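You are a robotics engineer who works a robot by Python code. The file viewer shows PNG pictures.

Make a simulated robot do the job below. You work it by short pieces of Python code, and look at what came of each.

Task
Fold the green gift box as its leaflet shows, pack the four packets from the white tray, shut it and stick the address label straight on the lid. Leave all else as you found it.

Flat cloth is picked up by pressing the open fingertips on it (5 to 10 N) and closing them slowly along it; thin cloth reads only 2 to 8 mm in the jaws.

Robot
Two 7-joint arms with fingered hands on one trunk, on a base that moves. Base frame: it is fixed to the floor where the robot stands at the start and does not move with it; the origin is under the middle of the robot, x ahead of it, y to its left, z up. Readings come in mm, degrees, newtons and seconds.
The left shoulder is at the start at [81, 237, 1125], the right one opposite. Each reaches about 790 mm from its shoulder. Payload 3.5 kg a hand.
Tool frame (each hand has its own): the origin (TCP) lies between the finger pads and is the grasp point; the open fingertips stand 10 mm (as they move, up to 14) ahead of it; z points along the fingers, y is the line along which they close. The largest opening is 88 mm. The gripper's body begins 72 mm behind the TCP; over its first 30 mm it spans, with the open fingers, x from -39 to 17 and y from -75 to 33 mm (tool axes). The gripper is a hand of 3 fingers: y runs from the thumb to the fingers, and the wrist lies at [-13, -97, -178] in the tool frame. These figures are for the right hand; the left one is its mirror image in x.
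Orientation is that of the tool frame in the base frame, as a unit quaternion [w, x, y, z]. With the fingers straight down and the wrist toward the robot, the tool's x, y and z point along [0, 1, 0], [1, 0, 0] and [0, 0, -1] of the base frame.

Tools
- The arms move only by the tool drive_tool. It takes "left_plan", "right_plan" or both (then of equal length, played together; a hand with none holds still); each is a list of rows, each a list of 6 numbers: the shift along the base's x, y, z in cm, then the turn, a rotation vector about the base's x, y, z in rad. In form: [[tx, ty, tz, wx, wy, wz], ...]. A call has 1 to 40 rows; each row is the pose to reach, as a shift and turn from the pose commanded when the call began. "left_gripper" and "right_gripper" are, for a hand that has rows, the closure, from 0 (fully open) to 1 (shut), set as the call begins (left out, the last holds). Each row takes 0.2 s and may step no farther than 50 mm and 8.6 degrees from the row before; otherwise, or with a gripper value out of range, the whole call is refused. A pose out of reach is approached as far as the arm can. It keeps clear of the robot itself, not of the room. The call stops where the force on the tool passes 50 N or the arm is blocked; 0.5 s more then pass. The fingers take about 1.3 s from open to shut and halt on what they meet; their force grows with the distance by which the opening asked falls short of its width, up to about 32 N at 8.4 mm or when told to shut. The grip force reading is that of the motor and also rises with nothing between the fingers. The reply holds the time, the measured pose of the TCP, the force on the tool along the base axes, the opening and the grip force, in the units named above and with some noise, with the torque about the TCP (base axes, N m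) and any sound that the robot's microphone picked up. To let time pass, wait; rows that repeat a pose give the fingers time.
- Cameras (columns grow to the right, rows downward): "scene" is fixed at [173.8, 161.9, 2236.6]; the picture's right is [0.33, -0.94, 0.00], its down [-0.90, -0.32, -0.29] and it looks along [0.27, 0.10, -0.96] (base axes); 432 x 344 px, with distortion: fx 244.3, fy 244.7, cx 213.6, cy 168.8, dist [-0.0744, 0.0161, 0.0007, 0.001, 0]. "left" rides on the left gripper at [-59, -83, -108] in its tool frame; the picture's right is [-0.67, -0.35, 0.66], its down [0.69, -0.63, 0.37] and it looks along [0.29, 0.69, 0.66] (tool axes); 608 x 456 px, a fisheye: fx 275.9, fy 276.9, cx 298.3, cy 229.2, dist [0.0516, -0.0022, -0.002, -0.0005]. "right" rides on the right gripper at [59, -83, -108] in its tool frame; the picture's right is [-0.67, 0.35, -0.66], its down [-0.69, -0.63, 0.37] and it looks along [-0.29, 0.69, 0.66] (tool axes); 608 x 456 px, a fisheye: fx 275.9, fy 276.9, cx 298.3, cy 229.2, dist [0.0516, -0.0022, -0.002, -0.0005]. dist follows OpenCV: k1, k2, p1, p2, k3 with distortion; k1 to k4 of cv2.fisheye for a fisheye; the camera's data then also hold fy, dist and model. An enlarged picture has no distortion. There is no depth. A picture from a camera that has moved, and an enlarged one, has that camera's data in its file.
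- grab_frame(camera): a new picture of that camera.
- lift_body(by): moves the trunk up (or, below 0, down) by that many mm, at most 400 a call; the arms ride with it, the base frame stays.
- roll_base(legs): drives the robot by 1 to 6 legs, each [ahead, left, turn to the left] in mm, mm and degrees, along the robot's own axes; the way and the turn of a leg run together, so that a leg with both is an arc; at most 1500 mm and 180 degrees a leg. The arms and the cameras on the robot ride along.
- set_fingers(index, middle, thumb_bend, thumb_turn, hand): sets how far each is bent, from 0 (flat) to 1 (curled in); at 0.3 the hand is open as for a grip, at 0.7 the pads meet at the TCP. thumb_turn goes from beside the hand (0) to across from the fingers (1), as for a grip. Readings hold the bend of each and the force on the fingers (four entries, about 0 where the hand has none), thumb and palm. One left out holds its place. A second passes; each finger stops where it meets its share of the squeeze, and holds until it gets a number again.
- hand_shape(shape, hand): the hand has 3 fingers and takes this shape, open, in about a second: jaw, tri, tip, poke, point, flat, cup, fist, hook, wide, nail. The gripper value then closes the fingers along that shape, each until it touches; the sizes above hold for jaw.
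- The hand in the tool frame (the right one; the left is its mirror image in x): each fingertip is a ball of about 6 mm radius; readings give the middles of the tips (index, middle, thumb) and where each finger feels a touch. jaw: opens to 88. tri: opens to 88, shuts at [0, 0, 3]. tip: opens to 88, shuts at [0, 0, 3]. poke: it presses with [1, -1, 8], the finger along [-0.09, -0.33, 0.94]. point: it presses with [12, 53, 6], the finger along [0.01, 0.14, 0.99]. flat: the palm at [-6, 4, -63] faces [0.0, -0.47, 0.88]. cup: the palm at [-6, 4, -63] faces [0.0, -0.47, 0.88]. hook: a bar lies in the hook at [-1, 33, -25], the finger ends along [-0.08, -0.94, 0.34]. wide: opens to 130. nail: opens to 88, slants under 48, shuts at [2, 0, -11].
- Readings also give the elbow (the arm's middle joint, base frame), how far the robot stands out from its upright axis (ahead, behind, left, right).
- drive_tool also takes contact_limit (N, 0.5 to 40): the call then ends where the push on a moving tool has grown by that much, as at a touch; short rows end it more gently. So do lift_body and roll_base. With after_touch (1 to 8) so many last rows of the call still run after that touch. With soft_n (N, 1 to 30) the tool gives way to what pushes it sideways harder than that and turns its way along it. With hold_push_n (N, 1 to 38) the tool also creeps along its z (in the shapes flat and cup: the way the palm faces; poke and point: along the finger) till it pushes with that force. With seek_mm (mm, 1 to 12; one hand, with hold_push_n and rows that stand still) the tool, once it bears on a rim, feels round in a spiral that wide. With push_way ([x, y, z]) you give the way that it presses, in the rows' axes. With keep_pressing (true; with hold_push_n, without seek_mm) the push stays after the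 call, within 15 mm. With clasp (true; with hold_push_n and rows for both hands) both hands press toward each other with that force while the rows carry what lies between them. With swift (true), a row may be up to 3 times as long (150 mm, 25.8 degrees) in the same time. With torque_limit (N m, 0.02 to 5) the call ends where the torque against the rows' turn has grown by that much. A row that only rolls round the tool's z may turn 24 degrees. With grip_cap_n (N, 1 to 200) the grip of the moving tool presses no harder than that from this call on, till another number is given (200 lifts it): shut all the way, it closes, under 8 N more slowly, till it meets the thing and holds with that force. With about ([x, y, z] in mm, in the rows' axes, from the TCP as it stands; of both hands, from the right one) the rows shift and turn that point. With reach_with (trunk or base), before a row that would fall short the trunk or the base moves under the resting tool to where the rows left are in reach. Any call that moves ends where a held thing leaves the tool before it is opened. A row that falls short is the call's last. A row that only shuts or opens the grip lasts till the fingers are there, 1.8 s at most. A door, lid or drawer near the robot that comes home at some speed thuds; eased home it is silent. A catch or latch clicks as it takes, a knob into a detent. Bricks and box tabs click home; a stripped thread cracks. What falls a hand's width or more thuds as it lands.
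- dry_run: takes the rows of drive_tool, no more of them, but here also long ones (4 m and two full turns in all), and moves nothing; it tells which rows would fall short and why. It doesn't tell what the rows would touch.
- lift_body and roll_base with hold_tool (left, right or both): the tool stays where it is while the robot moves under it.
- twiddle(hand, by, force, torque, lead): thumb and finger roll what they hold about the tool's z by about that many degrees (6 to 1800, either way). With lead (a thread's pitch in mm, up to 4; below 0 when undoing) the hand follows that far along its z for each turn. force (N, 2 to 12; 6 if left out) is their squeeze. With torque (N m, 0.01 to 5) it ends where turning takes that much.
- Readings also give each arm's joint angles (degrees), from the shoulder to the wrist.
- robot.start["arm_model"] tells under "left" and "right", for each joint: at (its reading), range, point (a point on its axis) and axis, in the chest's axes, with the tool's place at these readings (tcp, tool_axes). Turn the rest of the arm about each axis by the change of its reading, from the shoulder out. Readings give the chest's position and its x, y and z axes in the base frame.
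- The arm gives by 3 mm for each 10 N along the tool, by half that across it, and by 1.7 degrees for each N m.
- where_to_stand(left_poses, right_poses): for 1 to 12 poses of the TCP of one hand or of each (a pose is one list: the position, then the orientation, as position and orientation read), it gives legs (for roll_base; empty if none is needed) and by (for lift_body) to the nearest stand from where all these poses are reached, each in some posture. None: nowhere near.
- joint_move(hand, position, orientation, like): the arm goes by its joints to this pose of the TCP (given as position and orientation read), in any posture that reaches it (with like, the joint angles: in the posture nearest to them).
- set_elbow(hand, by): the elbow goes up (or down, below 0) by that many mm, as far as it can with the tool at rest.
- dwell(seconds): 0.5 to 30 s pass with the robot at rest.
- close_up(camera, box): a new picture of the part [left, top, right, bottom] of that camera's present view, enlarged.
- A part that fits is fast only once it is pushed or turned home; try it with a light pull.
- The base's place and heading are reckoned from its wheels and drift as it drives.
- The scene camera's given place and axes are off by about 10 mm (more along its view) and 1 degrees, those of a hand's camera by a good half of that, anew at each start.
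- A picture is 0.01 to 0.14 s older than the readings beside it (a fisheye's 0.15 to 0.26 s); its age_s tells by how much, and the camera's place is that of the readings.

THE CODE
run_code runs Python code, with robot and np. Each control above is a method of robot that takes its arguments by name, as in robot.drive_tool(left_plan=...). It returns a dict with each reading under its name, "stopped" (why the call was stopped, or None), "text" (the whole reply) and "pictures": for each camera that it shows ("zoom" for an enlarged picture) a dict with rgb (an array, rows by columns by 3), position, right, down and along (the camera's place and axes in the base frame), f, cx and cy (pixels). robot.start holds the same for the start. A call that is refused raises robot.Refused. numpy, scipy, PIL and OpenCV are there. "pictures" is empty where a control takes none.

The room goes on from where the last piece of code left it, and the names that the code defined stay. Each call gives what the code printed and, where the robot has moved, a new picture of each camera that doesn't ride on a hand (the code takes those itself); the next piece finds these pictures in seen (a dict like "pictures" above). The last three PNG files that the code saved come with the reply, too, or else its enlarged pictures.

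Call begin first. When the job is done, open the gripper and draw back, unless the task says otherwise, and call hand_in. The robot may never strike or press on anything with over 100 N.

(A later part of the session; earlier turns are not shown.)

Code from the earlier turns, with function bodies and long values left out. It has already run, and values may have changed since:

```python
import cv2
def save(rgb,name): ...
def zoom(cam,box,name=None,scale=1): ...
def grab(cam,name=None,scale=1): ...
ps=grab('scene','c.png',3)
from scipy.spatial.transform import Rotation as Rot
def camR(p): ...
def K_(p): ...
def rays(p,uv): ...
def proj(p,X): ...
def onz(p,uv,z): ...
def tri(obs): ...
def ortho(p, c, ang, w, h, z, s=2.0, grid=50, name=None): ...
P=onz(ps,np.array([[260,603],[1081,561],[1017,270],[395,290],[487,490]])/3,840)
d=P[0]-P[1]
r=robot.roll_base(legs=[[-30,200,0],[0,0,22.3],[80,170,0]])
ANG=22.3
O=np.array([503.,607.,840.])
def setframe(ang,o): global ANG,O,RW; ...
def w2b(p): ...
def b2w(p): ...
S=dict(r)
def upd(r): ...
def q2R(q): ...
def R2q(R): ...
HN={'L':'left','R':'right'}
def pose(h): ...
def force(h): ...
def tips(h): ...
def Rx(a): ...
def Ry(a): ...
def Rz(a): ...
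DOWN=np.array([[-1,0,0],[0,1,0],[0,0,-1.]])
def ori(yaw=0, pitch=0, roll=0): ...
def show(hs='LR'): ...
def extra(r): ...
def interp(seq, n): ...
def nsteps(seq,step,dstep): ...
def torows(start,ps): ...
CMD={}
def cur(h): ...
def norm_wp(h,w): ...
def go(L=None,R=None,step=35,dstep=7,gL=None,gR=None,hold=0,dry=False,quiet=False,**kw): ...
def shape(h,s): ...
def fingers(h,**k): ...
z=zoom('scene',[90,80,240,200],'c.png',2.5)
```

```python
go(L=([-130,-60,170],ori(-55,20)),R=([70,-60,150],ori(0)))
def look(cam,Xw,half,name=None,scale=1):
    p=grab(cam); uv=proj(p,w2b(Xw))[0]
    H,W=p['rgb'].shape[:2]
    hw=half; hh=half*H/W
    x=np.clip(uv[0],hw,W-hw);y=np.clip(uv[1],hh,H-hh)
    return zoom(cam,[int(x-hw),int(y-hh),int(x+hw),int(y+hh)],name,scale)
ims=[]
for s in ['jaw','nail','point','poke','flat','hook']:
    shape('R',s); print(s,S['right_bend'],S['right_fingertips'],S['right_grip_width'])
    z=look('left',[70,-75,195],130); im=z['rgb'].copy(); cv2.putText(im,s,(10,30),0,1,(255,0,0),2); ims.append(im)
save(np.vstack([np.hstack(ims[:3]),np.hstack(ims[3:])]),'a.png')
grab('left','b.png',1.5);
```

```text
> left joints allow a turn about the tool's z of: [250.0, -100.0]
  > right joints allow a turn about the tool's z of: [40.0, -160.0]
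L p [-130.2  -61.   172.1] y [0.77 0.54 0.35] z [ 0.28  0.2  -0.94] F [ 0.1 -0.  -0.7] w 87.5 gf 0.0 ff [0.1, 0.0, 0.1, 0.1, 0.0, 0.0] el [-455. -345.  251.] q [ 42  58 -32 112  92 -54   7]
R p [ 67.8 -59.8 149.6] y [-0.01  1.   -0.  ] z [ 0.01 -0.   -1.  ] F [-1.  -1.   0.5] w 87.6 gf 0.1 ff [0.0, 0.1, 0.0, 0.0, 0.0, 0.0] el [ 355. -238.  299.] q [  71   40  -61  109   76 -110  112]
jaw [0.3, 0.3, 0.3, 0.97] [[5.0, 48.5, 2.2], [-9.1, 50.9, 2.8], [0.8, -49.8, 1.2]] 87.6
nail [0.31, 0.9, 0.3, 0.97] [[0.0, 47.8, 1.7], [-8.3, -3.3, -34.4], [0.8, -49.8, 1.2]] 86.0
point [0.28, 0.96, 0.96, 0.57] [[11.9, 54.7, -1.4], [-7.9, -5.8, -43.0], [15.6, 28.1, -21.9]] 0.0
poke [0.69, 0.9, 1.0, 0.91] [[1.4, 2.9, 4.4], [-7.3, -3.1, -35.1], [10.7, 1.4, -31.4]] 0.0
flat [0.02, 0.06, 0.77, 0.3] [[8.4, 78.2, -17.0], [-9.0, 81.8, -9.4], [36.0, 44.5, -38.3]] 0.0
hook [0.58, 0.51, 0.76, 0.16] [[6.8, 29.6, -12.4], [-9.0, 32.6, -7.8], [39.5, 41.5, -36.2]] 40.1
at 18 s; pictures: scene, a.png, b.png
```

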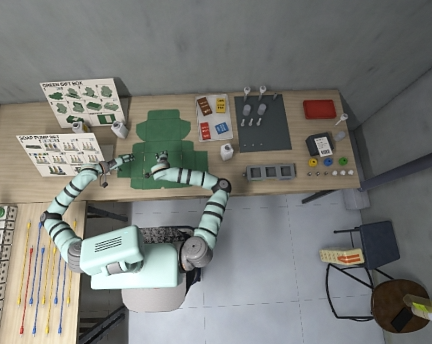

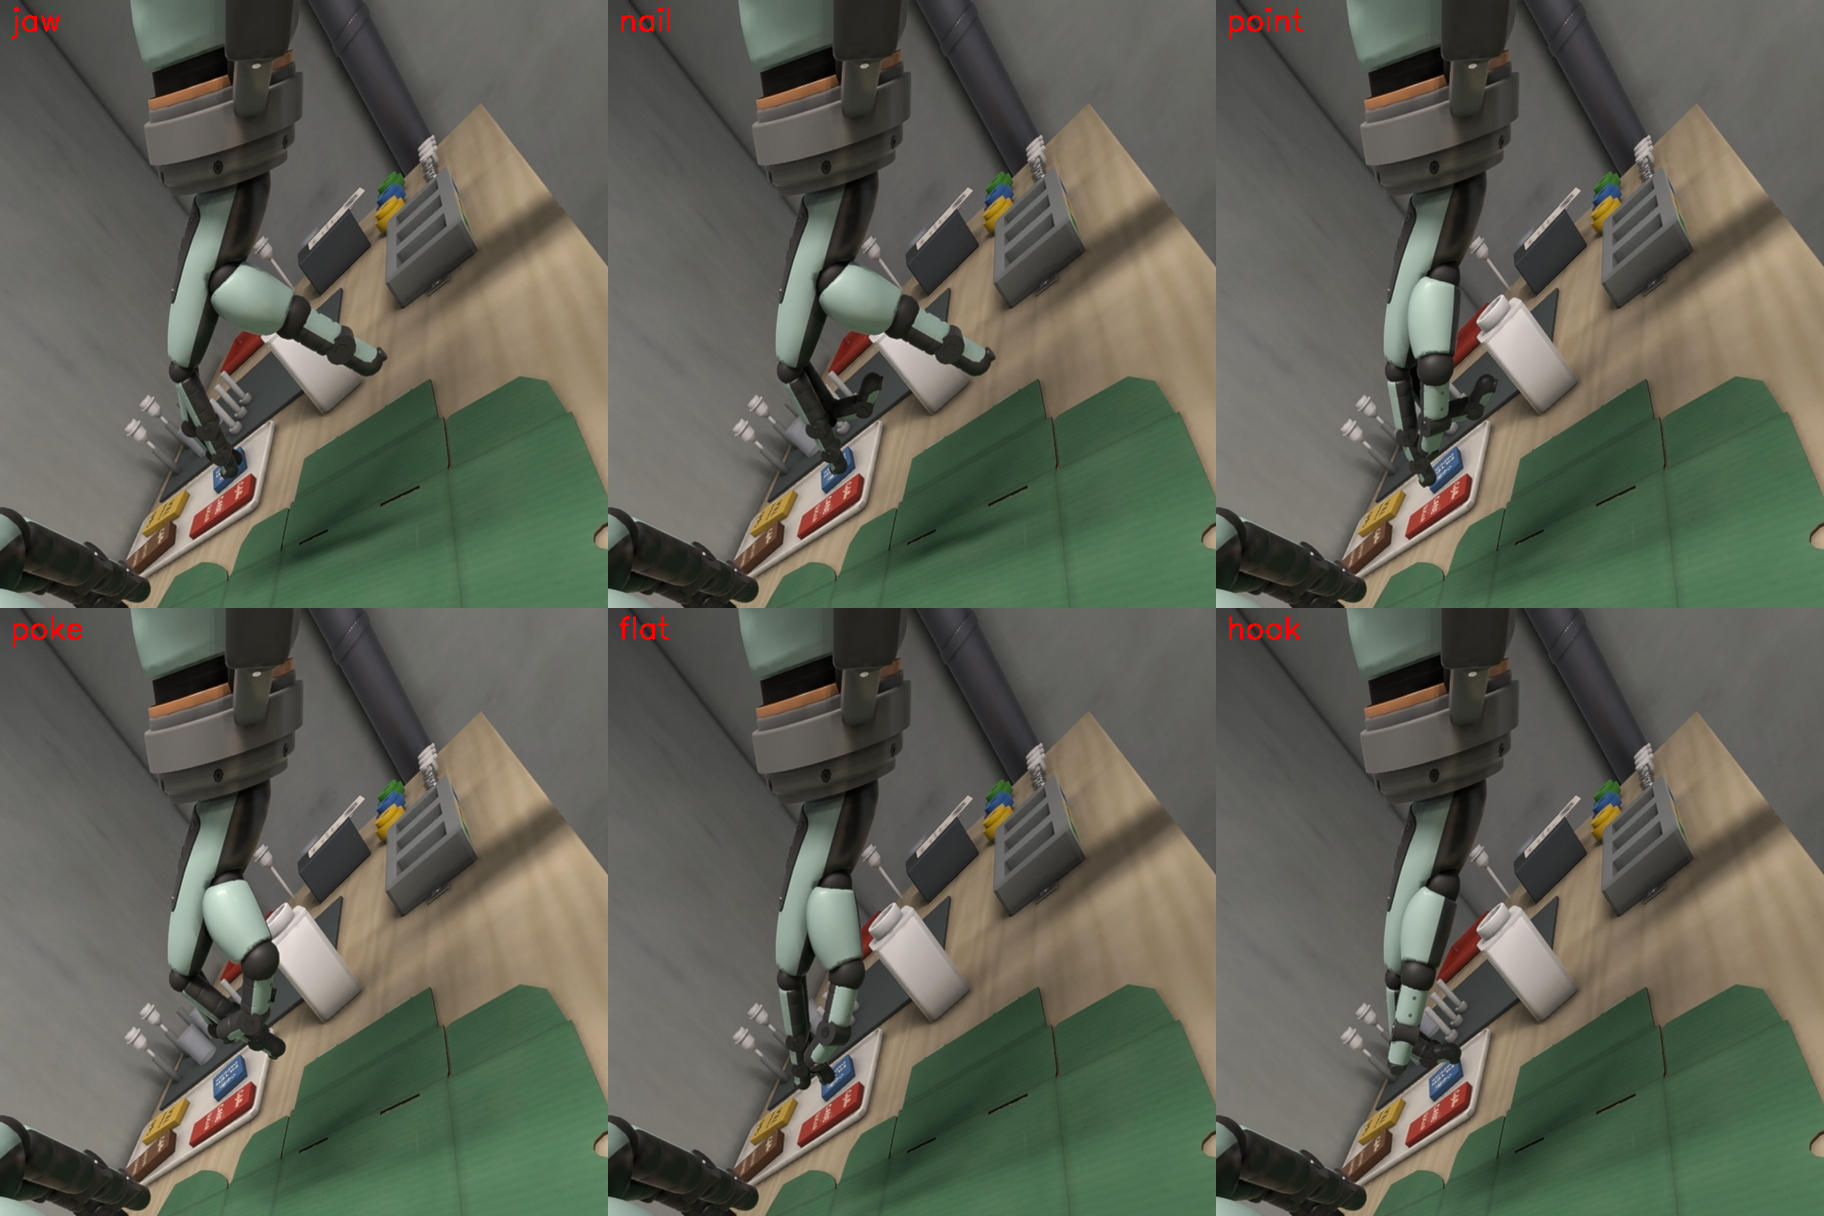

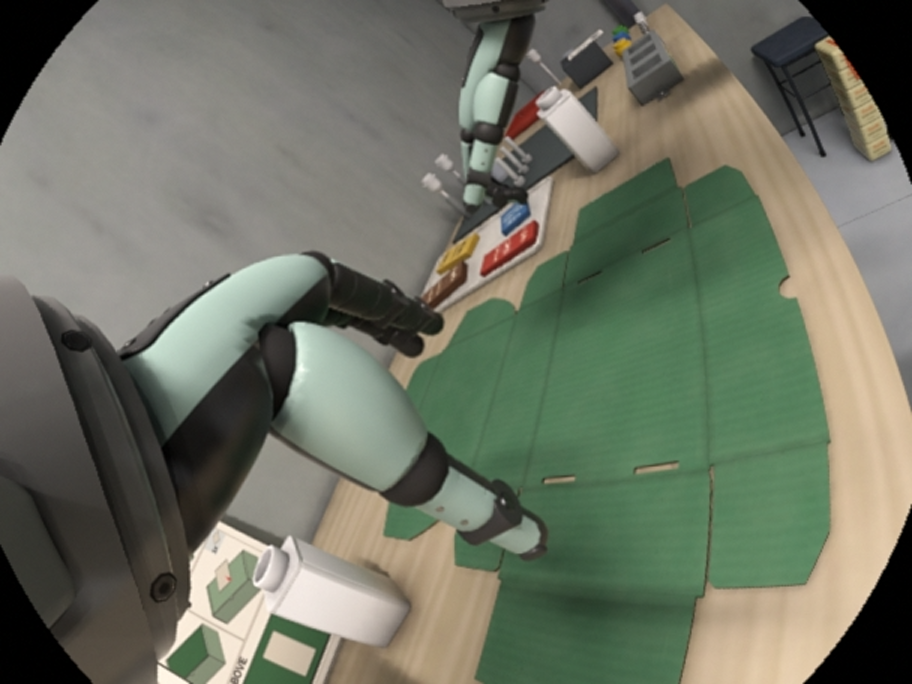

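```python
shape('R','nail')
ims=[]
for g in [0.0,0.5,0.75,1.0]:
    go(R=(None,None),gR=g,hold=3,quiet=True); print(g,S['right_bend'],S['right_fingertips'],S['right_grip_width'])
    z=look('left',[70,-60,165],65); im=z['rgb'].copy(); cv2.putText(im,str(g),(10,30),0,1,(255,0,0),2); ims.append(im)
save(np.vstack([np.hstack(ims[:2]),np.hstack(ims[2:])]),'a.png')
shape('R','poke')
go(R=([50,-20,30],ori(0)))
r=go(R=([50,-20,-15],None),step=2,contact_limit=2.0)
print(tips('R'))
r=upd(robot.dwell(seconds=0.5)); show('R'); print(tips('R'))
```

```text
0.0 [0.3, 0.93, 0.34, 0.97] [[-0.3, 48.6, 1.8], [-7.9, -3.8, -39.4], [-0.2, -49.1, 0.3]] 82.7
0.5 [0.57, 0.93, 0.38, 1.0] [[0.5, 28.1, -9.5], [-7.9, -3.8, -39.4], [1.0, -28.6, -10.7]] 43.0
0.75 [0.71, 0.93, 0.5, 1.0] [[2.1, 17.2, -10.8], [-7.9, -2.9, -40.7], [0.9, -17.2, -10.8]] 21.9
1.0 [0.76, 0.97, 0.56, 1.0] [[3.4, 1.6, -11.3], [-6.6, -2.9, -45.4], [2.3, -4.9, -11.8]] 0.0
  > right joints allow a turn about the tool's z of: [70.0, -120.0]
R p [ 48.6 -17.3  29. ] y [-0.01  1.   -0.  ] z [ 0.01 -0.   -1.  ] F [-0.7 -0.1  0.1] w 0.0 gf 0.1 ff [0.0, 0.0, 0.1, 0.0, 0.1, 0.0] el [ 316. -249.  234.] q [ 63  29 -66  88  55 -89  99]
  > right joints allow a turn about the tool's z of: [70.0, -120.0]
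  > stopped in row 6 (right hand): the force on the tool changed by as much as was asked; the commanded pose now lies on the row's line, as far along as the tool got
R p [ 49.  -18.8  22.1] y [-0.01  1.   -0.  ] z [ 0.01 -0.   -1.  ] F [0.  0.3 0.5] w 0.0 gf 0.0 ff [0.1, 0.0, 0.1, 0.1, 0.0, 0.1] el [ 317. -254.  231.] q [ 62  29 -67  88  54 -88  99]
STOPPED stopped in row 6 (right hand): the force on the tool changed by as much as was asked; the commanded pose now lies on the row's line, as far along as the tool got
[[ 47.14 -18.13  19.99]
 [ 56.28 -21.37  61.36]
 [ 43.22 -21.75  55.47]]
R p [ 49.2 -18.8  22.2] y [-0.01  1.   -0.  ] z [ 0.01 -0.   -1.  ] F [-0.6  0.5  0.8] w 0.0 gf 0.0 ff [0.0, 0.0, 0.0, 0.0, 0.1, 0.1] el [ 317. -254.  231.] q [ 62  29 -67  88  54 -88  99]
[[ 47.27 -18.07  20.09]
 [ 56.41 -21.31  61.46]
 [ 43.35 -21.69  55.57]]
at 33 s; pictures: scene, a.png
```

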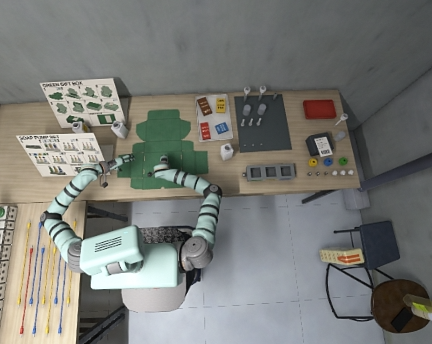

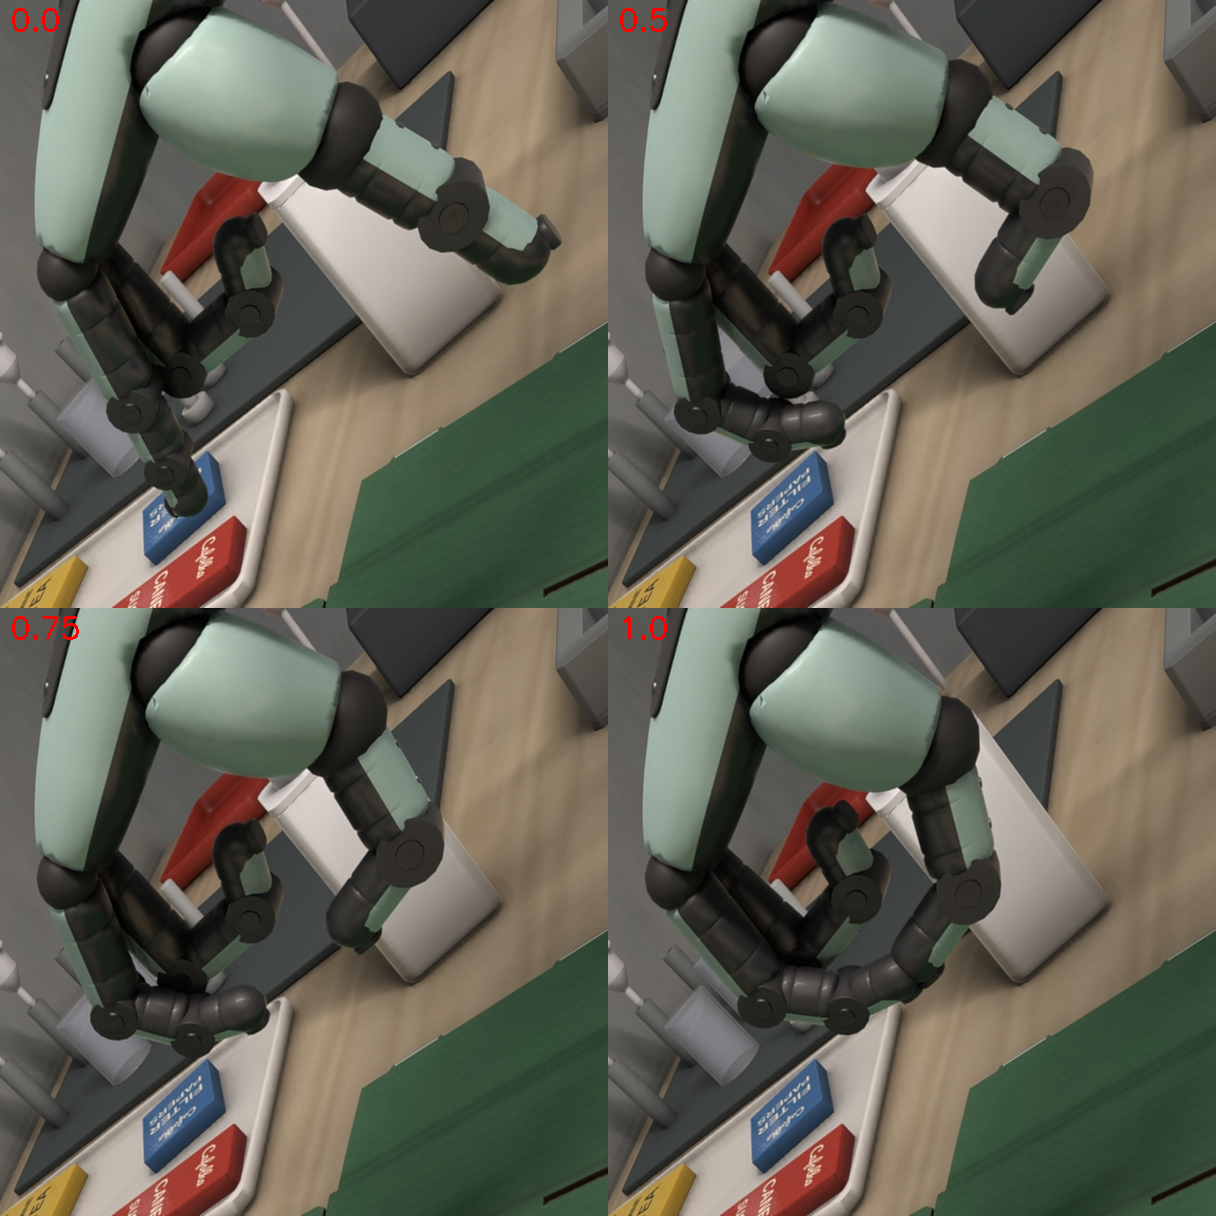

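```python
def meanF(h,t=0.6):
    upd(robot.dwell(seconds=t)); return force(h)
r=go(R=([50,-20,-15],None),step=2,contact_limit=4.0)
print(meanF('R'),tips('R')[0],S['right_fingertips'])
look('left',pose('R')[0],65,'a.png');
```

```text
> right joints allow a turn about the tool's z of: [70.0, -120.0]
  > stopped in row 2 (right hand): the force on the tool changed by as much as was asked; the commanded pose now lies on the row's line, as far along as the tool got
R p [ 48.9 -18.4  22.1] y [-0.01  1.   -0.  ] z [ 0.01 -0.   -1.  ] F [-0.2 -0.9 -0.3] w 0.0 gf 0.0 ff [0.1, 0.0, 0.0, 0.1, 0.0, 0.0] el [ 317. -252.  231.] q [ 62  29 -67  88  54 -88  99]
STOPPED stopped in row 2 (right hand): the force on the tool changed by as much as was asked; the commanded pose now lies on the row's line, as far along as the tool got
[0.73 0.46 0.6 ] [ 46.57 -19.21  19.38] [[2.7, -0.4, 1.7], [-7.5, -2.7, -39.2], [5.6, -3.0, -33.4]]
at 34 s; pictures: scene, a.png
```

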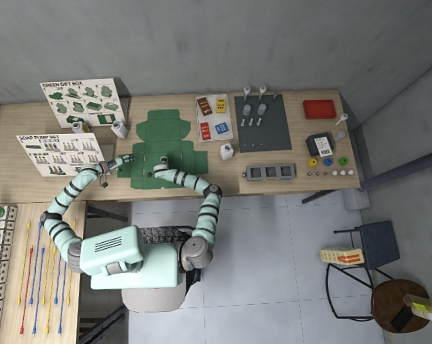

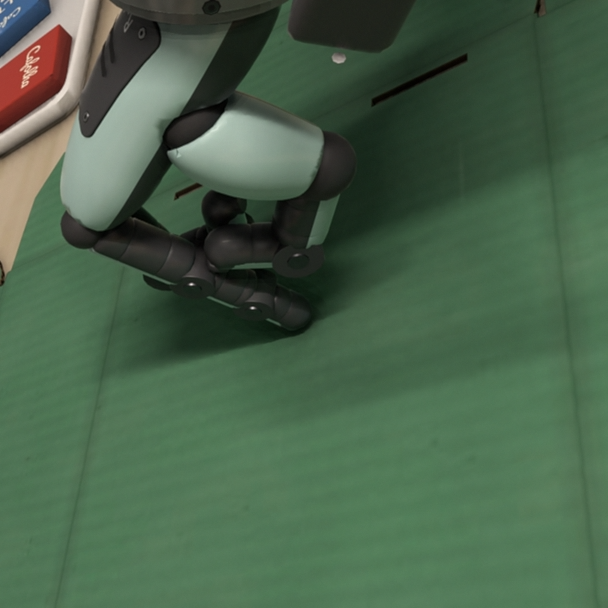

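```python
def probe(h,x,y,z0,z1,dz=1.0,R=None,fmax=5):
    out=[]
    for zz in np.arange(z0,z1-0.01,-dz):
        go(**{h:([x,y,zz],R)},hold=3,quiet=True)
        f=force(h); t=tips(h); out.append((zz,pose(h)[0][2],t[0][2],t[1][2],t[2][2],f[2]))
        if f[2]>fmax: break
    print(np.array(out)); return out
probe('R',50,-20,25,16)
go(R=([50,-20,50],None),quiet=True)
go(R=([235,-150,50],ori(0)),quiet=True); go(R=([235,-150,26],ori(0)),quiet=True)
probe('R',235,-150,23,12)
go(R=([235,-150,60],None))
```

```text
[[25.   24.5  22.78 63.76 57.87 -0.6 ]
 [24.   24.9  23.18 64.16 58.27 -0.2 ]
 [23.   23.   21.28 62.26 56.37  0.  ]
 [22.   22.6  20.88 61.86 55.97  0.3 ]
 [21.   21.2  19.49 60.43 54.57  3.9 ]
 [20.   20.8  18.89 60.03 54.17  5.9 ]]
[[23.   25.2  21.6  64.41 58.6   0.  ]
 [22.   21.7  18.1  60.91 55.1  -0.5 ]
 [21.   22.2  18.6  61.41 55.6   0.1 ]
 [20.   20.6  17.   59.81 54.    0.  ]
 [19.   19.1  16.6  58.31 52.5   1.9 ]
 [18.   19.2  16.4  58.41 52.59  4.1 ]
 [17.   19.2  16.4  58.41 52.59  7.1 ]]
  > right joints allow a turn about the tool's z of: [40.0, -50.0]
R p [ 236.7 -150.3   60.5] y [0. 1. 0.] z [ 0.  0. -1.] F [-0.8  0.7 -0.7] w 0.0 gf 0.1 ff [0.1, 0.1, 0.1, 0.1, 0.0, 0.1] el [ 502. -374.  288.] q [ 44  70 -60 132  54 -85 102]
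at 51 s; pictures: scene
```

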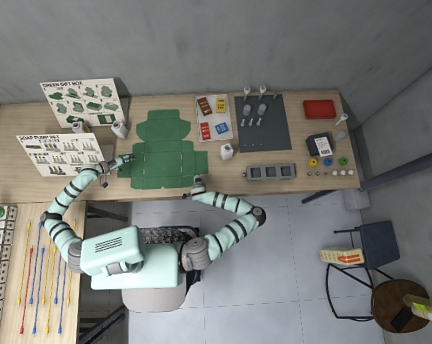

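```python
setframe(ANG,[O[0],O[1],850.]); CMD.clear()
shape('R','jaw')
views=[]
def snap(cam):
    upd(robot.dwell(seconds=0.5))
    p=grab(cam); p=dict(p); p['cam']=cam
    if cam!='scene':
        p['tp']=np.array(S[cam+'_position']); p['tR']=q2R(S[cam+'_orientation'])
    return p
for (pL,oL,pR,oR) in [([-150,-120,200],(-20,0),[150,-120,200],(20,0)),
                      ([-100,-30,130],(0,0),[120,-30,130],(0,0)),
                      ([-150,0,170],(-65,10),[150,0,170],(65,10)),
                      ([-80,-170,170],(-10,25),[100,-170,170],(10,25)),
                      ([-70,60,220],(-35,-10),[90,60,220],(35,-10)),
                      ([-200,-260,260],(-10,20),[280,-260,260],(10,20))]:
    go(L=(pL,ori(*oL)),R=(pR,ori(*oR)),quiet=True); 
    views+= [snap('left'),snap('right')]
show()
zs=zoom('scene',[110,100,215,195])
def orthoW(p,cw,w,h,z,s=2.0,grid=50,name=None):
    c=w2b([cw[0],cw[1],0]); return ortho(p,c,ANG,w,h,z+O[2],s,grid,name)
ref=orthoW(zs,[0,100],620,620,3,2,name='a.png')
save(np.vstack([np.hstack([orthoW(v,[0,100],620,620,3,0.7) for v in views[i:i+4]]) for i in (0,4,8)]),'b.png')
```

```text
L p [-162.3 -162.2  250.6] y [0.3  0.94 0.19] z [ 0.04  0.19 -0.98] F [ 0.7  0.  -0.9] w 87.5 gf 0.1 ff [0.0, 0.0, 0.1, 0.0, 0.1, 0.0] el [-417. -324.  208.] q [  43   46  -12  144   98 -135   95]
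R p [ 225.2 -164.9  246.8] y [-0.3   0.94  0.19] z [-0.03  0.19 -0.98] F [ 0.2 -0.2 -0.2] w 81.8 gf 0.0 ff [0.1, 0.1, 0.0, 0.1, 0.0, 0.1] el [ 499. -382.  254.] q [  35   63   -7  144   93 -111   81]
at 73 s; pictures: scene, a.png, b.png
```

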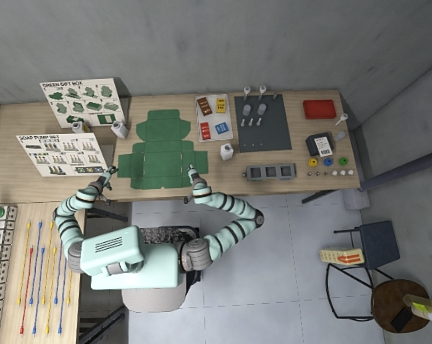

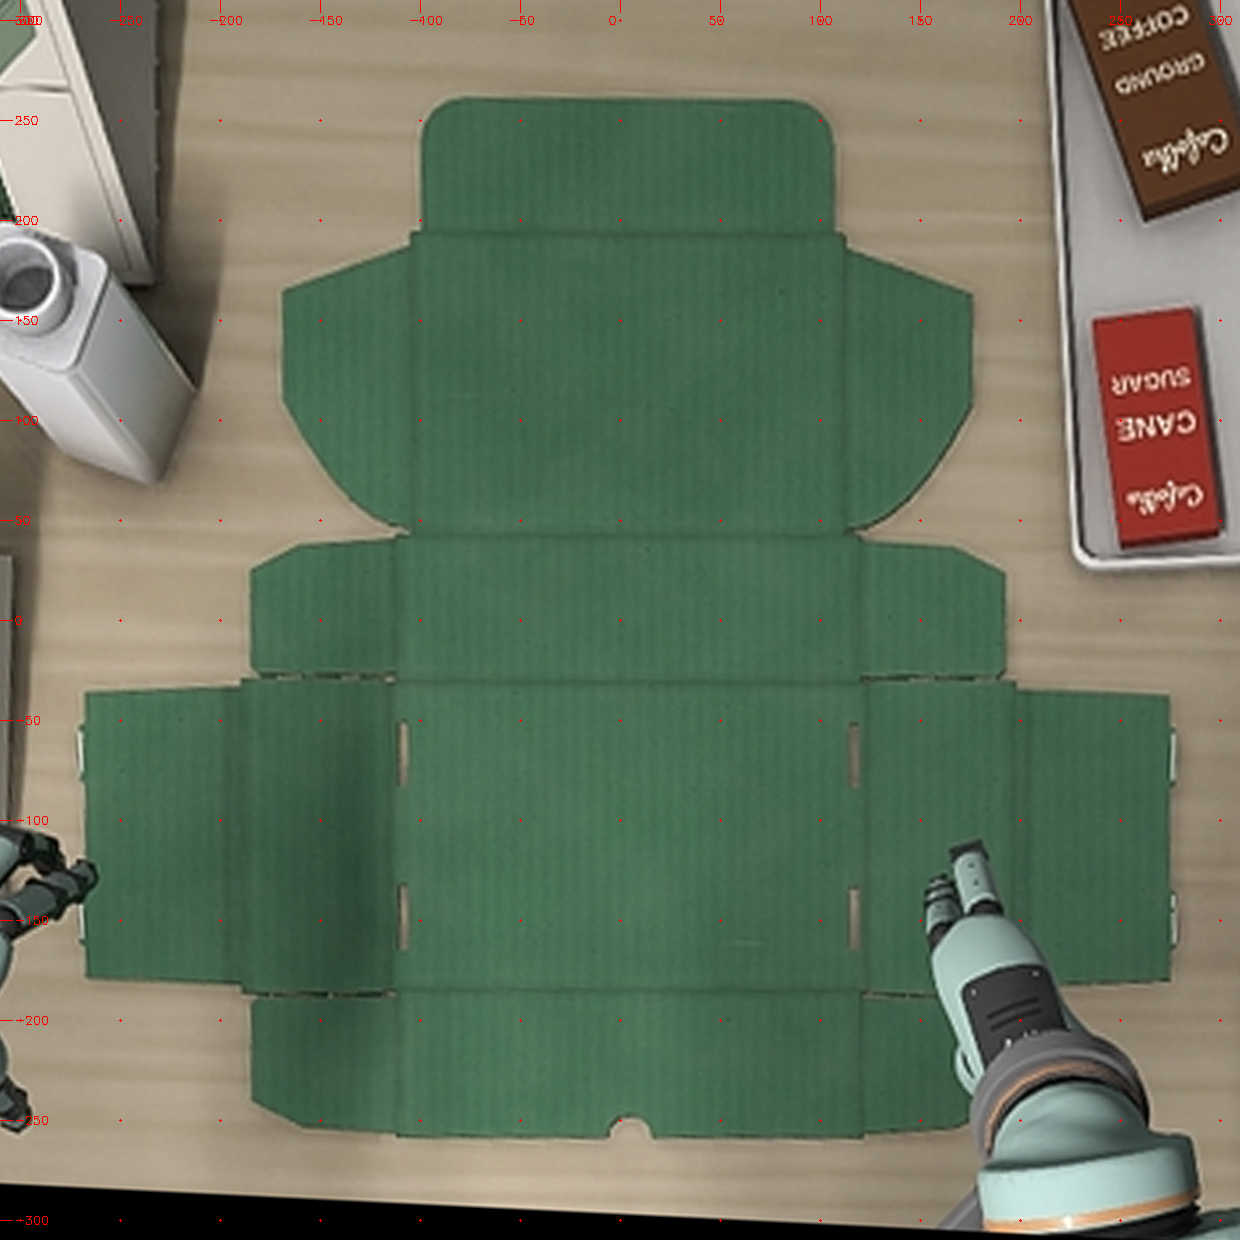

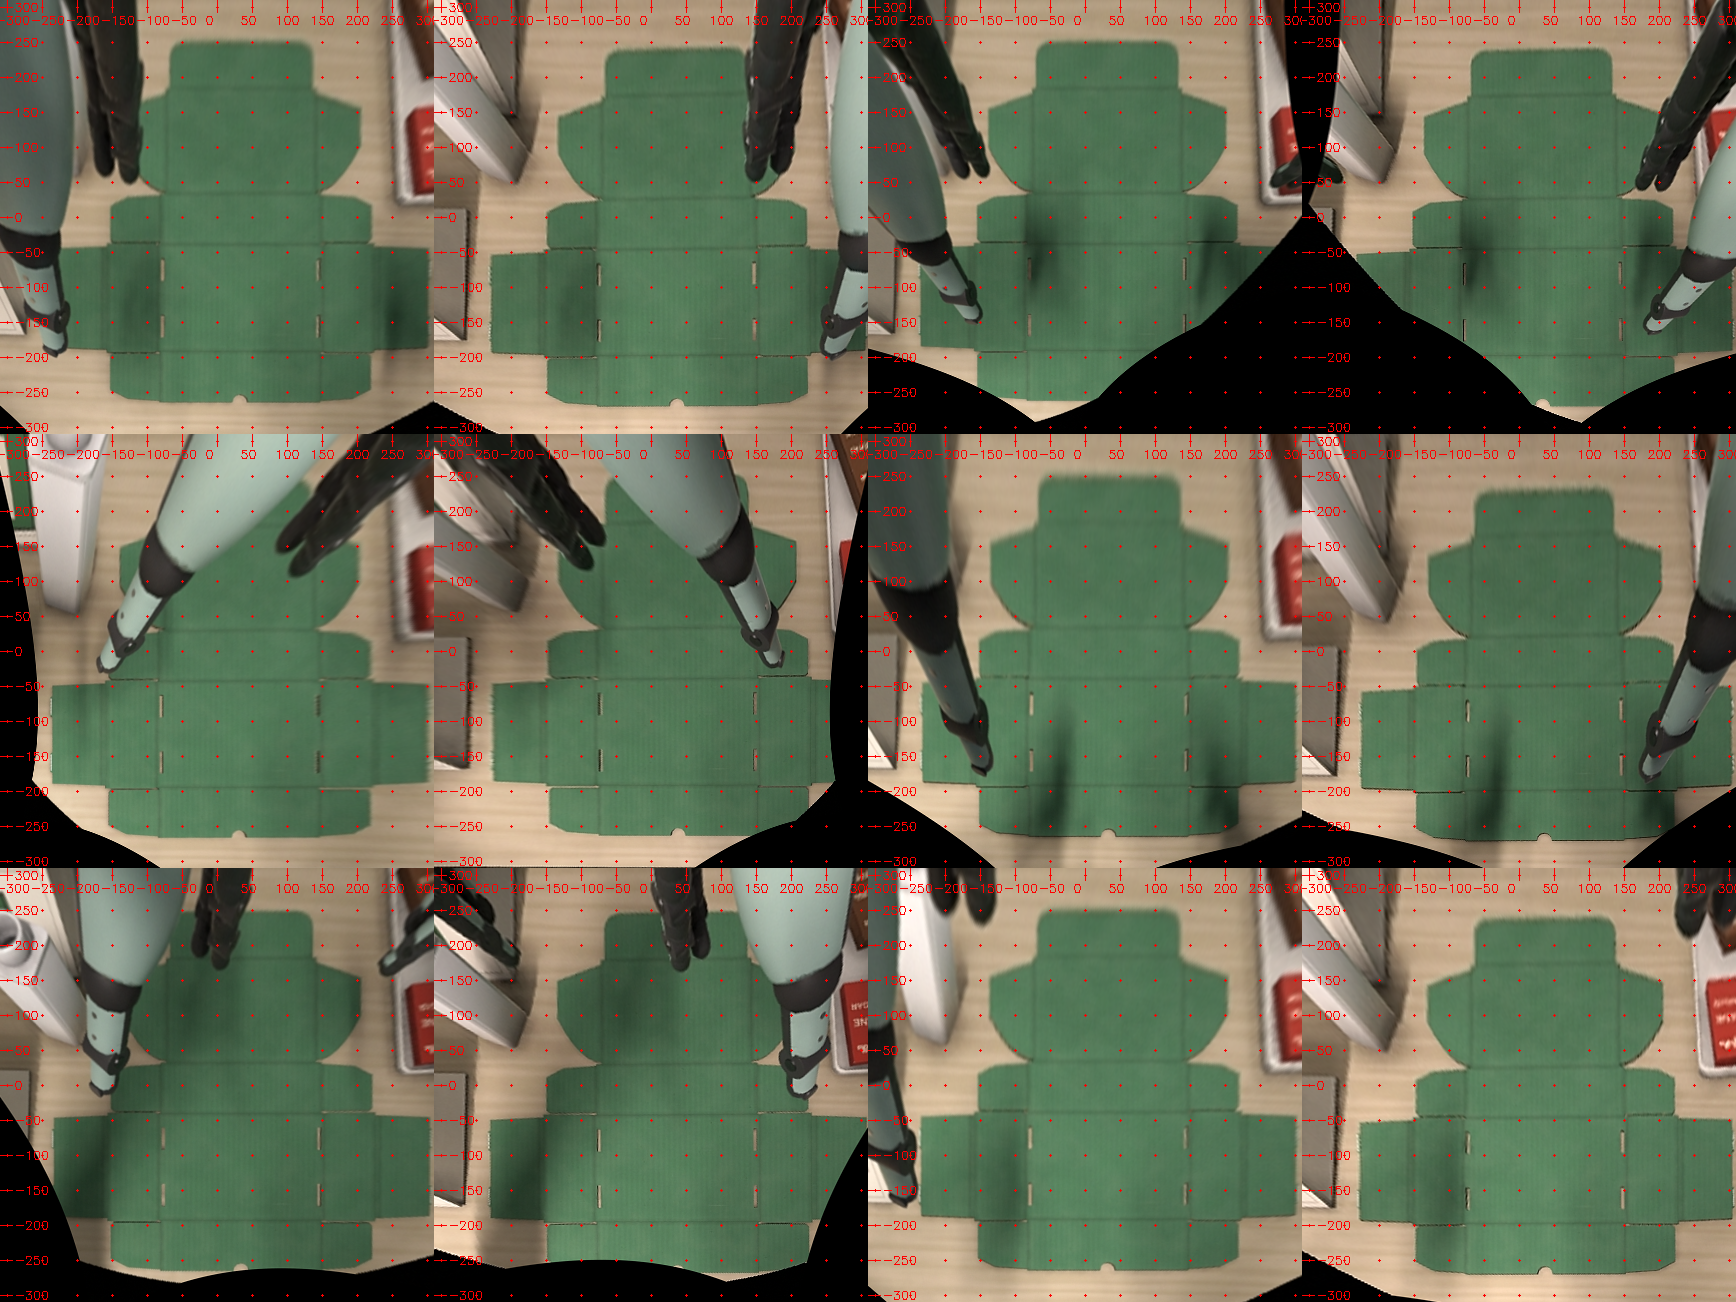

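```python
from scipy.optimize import least_squares
def gmask(im):
    f=im.astype(np.float32); return (f[...,1]-f[...,0])/(f[...,1]+f[...,0]+20)
feat_px=[(402,755),(402,918),(854,755),(854,918),(631,1125),(86,693),(87,978),(1170,696),(1170,980),(251,570),(1005,572),(283,291),(972,295),(283,400),(972,404),(400,532),(858,534),(432,110),(824,112),(252,1100),(252,990),(251,678),(1005,680),(418,234),(838,236)]
refc=orthoW(zs,[0,100],620,620,3,2,grid=0); G0=gmask(refc)
def px2w(x,y): return np.array([(x-620)/2,100+(620-y)/2,3.])
obs=[]
for vi,v in enumerate(views):
    im=orthoW(v,[29,91],620,620,3,2,grid=0); G=gmask(im)
    for fi,(x,y) in enumerate(feat_px):
        hs=40; sr=28
        if min(x,y)-hs-sr<0 or max(x,y)+hs+sr>1240: continue
        T=G0[y-hs:y+hs,x-hs:x+hs]; I=G[y-hs-sr:y+hs+sr,x-hs-sr:x+hs+sr]
        m=cv2.matchTemplate(I,T,cv2.TM_CCOEFF_NORMED); _,sc,_,loc=cv2.minMaxLoc(m)
        if sc>(0.75 if fi<4 else 0.93) and 0<loc[0]<2*sr and 0<loc[1]<2*sr:
            Xw=px2w(x+loc[0]-sr,y+loc[1]-sr)+[29,-9,0]
            obs.append((vi,fi,proj(v,w2b(Xw))[0]))
print(len(obs))
nF=len(feat_px); F0=np.array([px2w(*f) for f in feat_px])
sobs=proj(zs,w2b(F0))
CAL={'left':np.zeros(6),'right':np.zeros(6),'scene':np.zeros(6)}
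def corr(p,cam,c=None):
    c=CAL[cam] if c is None else c
    Rc=camR(p); R2=Rc@Rot.from_rotvec(c[3:]/1000).as_matrix()
    q=dict(p); q['position']=np.array(p['position'])+Rc@c[:3]; q['right'],q['down'],q['along']=R2.T; q['cam']=cam; return q
def res(x):
    cs={'left':x[:6],'right':x[6:12],'scene':x[12:18]}; F=np.c_[x[18:].reshape(-1,2),np.full(nF,3.)]; Fb=w2b(F)
    pv=[proj(corr(v,v['cam'],cs[v['cam']]),Fb) for v in views]
    out=[pv[vi][fi]-uv for vi,fi,uv in obs]
    out=np.r_[np.ravel(out),(proj(corr(zs,'scene',cs['scene']),Fb)-sobs).ravel()*2, x[:3]/5,x[3:6]/10,x[6:9]/5,x[9:12]/10,x[12:15]/15,x[15:18]/20]
    return out
x0=np.r_[np.zeros(18),(F0[:,:2]+[29,-9]).ravel()]
sol=least_squares(res,x0,loss='soft_l1',f_scale=0.7); x=sol.x
print(x[:18].reshape(3,6)); e=res(x)[:2*len(obs)]; print('rms',np.sqrt(np.mean(e**2)),np.median(abs(e)))
Fs=x[18:].reshape(-1,2); print(Fs)
CAL={'left':x[:6].copy(),'right':x[6:12].copy(),'scene':x[12:18].copy()}
```

```text
233
[[-3.04  1.88 -2.42 -3.67 -0.97 -0.1 ]
 [ 0.64 -3.86  2.05  6.64  0.24  6.58]
 [ 5.69 -1.86  1.63 -3.63 12.64 -6.09]]
rms 0.6820482211184073 0.2933067277574537
[[ -83.14   24.4 ]
 [ -82.95  -56.45]
 [ 141.27   26.26]
 [ 141.43  -55.09]
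 [  30.76 -158.42]
 [-239.04   54.05]
 [-238.76  -86.92]
 [ 298.78   56.34]
 [ 299.1   -84.54]
 [-157.83  115.99]
 [ 216.25  117.82]
 [-141.97  254.06]
 [ 199.66  255.3 ]
 [-142.17  200.51]
 [ 199.42  201.43]
 [ -83.91  135.27]
 [ 142.26  136.21]
 [ -68.38  344.43]
 [ 125.79  345.42]
 [-157.12 -146.95]
 [-157.2   -92.33]
 [-157.62   62.16]
 [ 216.42   63.94]
 [ -75.35  282.84]
 [ 132.62  284.  ]]
at 73 s; pictures: none, as the robot has not moved
```

```python
c=Fs[:4].mean(0); setframe(ANG+0.35,w2b([c[0],c[1],0])); CMD.clear(); print(ANG,O)
def grab(cam,name=None,scale=1):
    p=corr(robot.grab_frame(camera=cam)['pictures'][cam],cam)
    if name:
        im=p['rgb']
        if scale!=1: im=cv2.resize(im,None,fx=scale,fy=scale,interpolation=cv2.INTER_CUBIC)
        save(im,name)
    return p
def zoom(cam,box,name=None,scale=1):
    z=corr(robot.close_up(camera=cam,box=box)['pictures']['zoom'],cam)
    # corr about the zoom's own axes (same axes as the camera if it is a crop)
    if name:
        im=z['rgb']
        if scale!=1: im=cv2.resize(im,None,fx=scale,fy=scale,interpolation=cv2.INTER_CUBIC)
        save(im,name)
    return z
p=robot.grab_frame(camera='right')['pictures']['right']; z=robot.close_up(camera='right',box=[100,100,250,250])['pictures']['zoom']
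print(p['along'],z['along'],z['f'],z['cx'],z['cy'],z['rgb'].shape)
def zoom(cam,box,name=None,scale=1):
    p=robot.grab_frame(camera=cam)['pictures'][cam]
    z=dict(robot.close_up(camera=cam,box=box)['pictures']['zoom']); q=corr(p,cam)
    D=camR(q)@camR(p).T; Rn=D@camR(z); z['right'],z['down'],z['along']=Rn.T; z['position']=np.array(z['position'])+q['position']-p['position']; z['cam']=cam
    if name:
        im=z['rgb']
        if scale!=1: im=cv2.resize(im,None,fx=scale,fy=scale,interpolation=cv2.INTER_CUBIC)
        save(im,name)
    return z
z1=zoom('scene',[112,130,172,195]); 
orthoW(z1,[-140,0],300,340,3,4,10,'a.png')
z2=zoom('scene',[122,103,182,153]); 
orthoW(z2,[-80,230],240,300,3,4,10,'b.png')
z3=zoom('scene',[90,80,260,200]); 
orthoW(z3,[0,130],1000,760,0,1.4,50,'c.png');
```

```text
22.650000000000002 [499.98 574.25 850.  ]
[ 0.81  0.29 -0.51] [ 0.81  0.29 -0.51] 823.8 753.5 512.1 (608, 608, 3)
at 77 s; pictures: a.png, b.png, c.png
```

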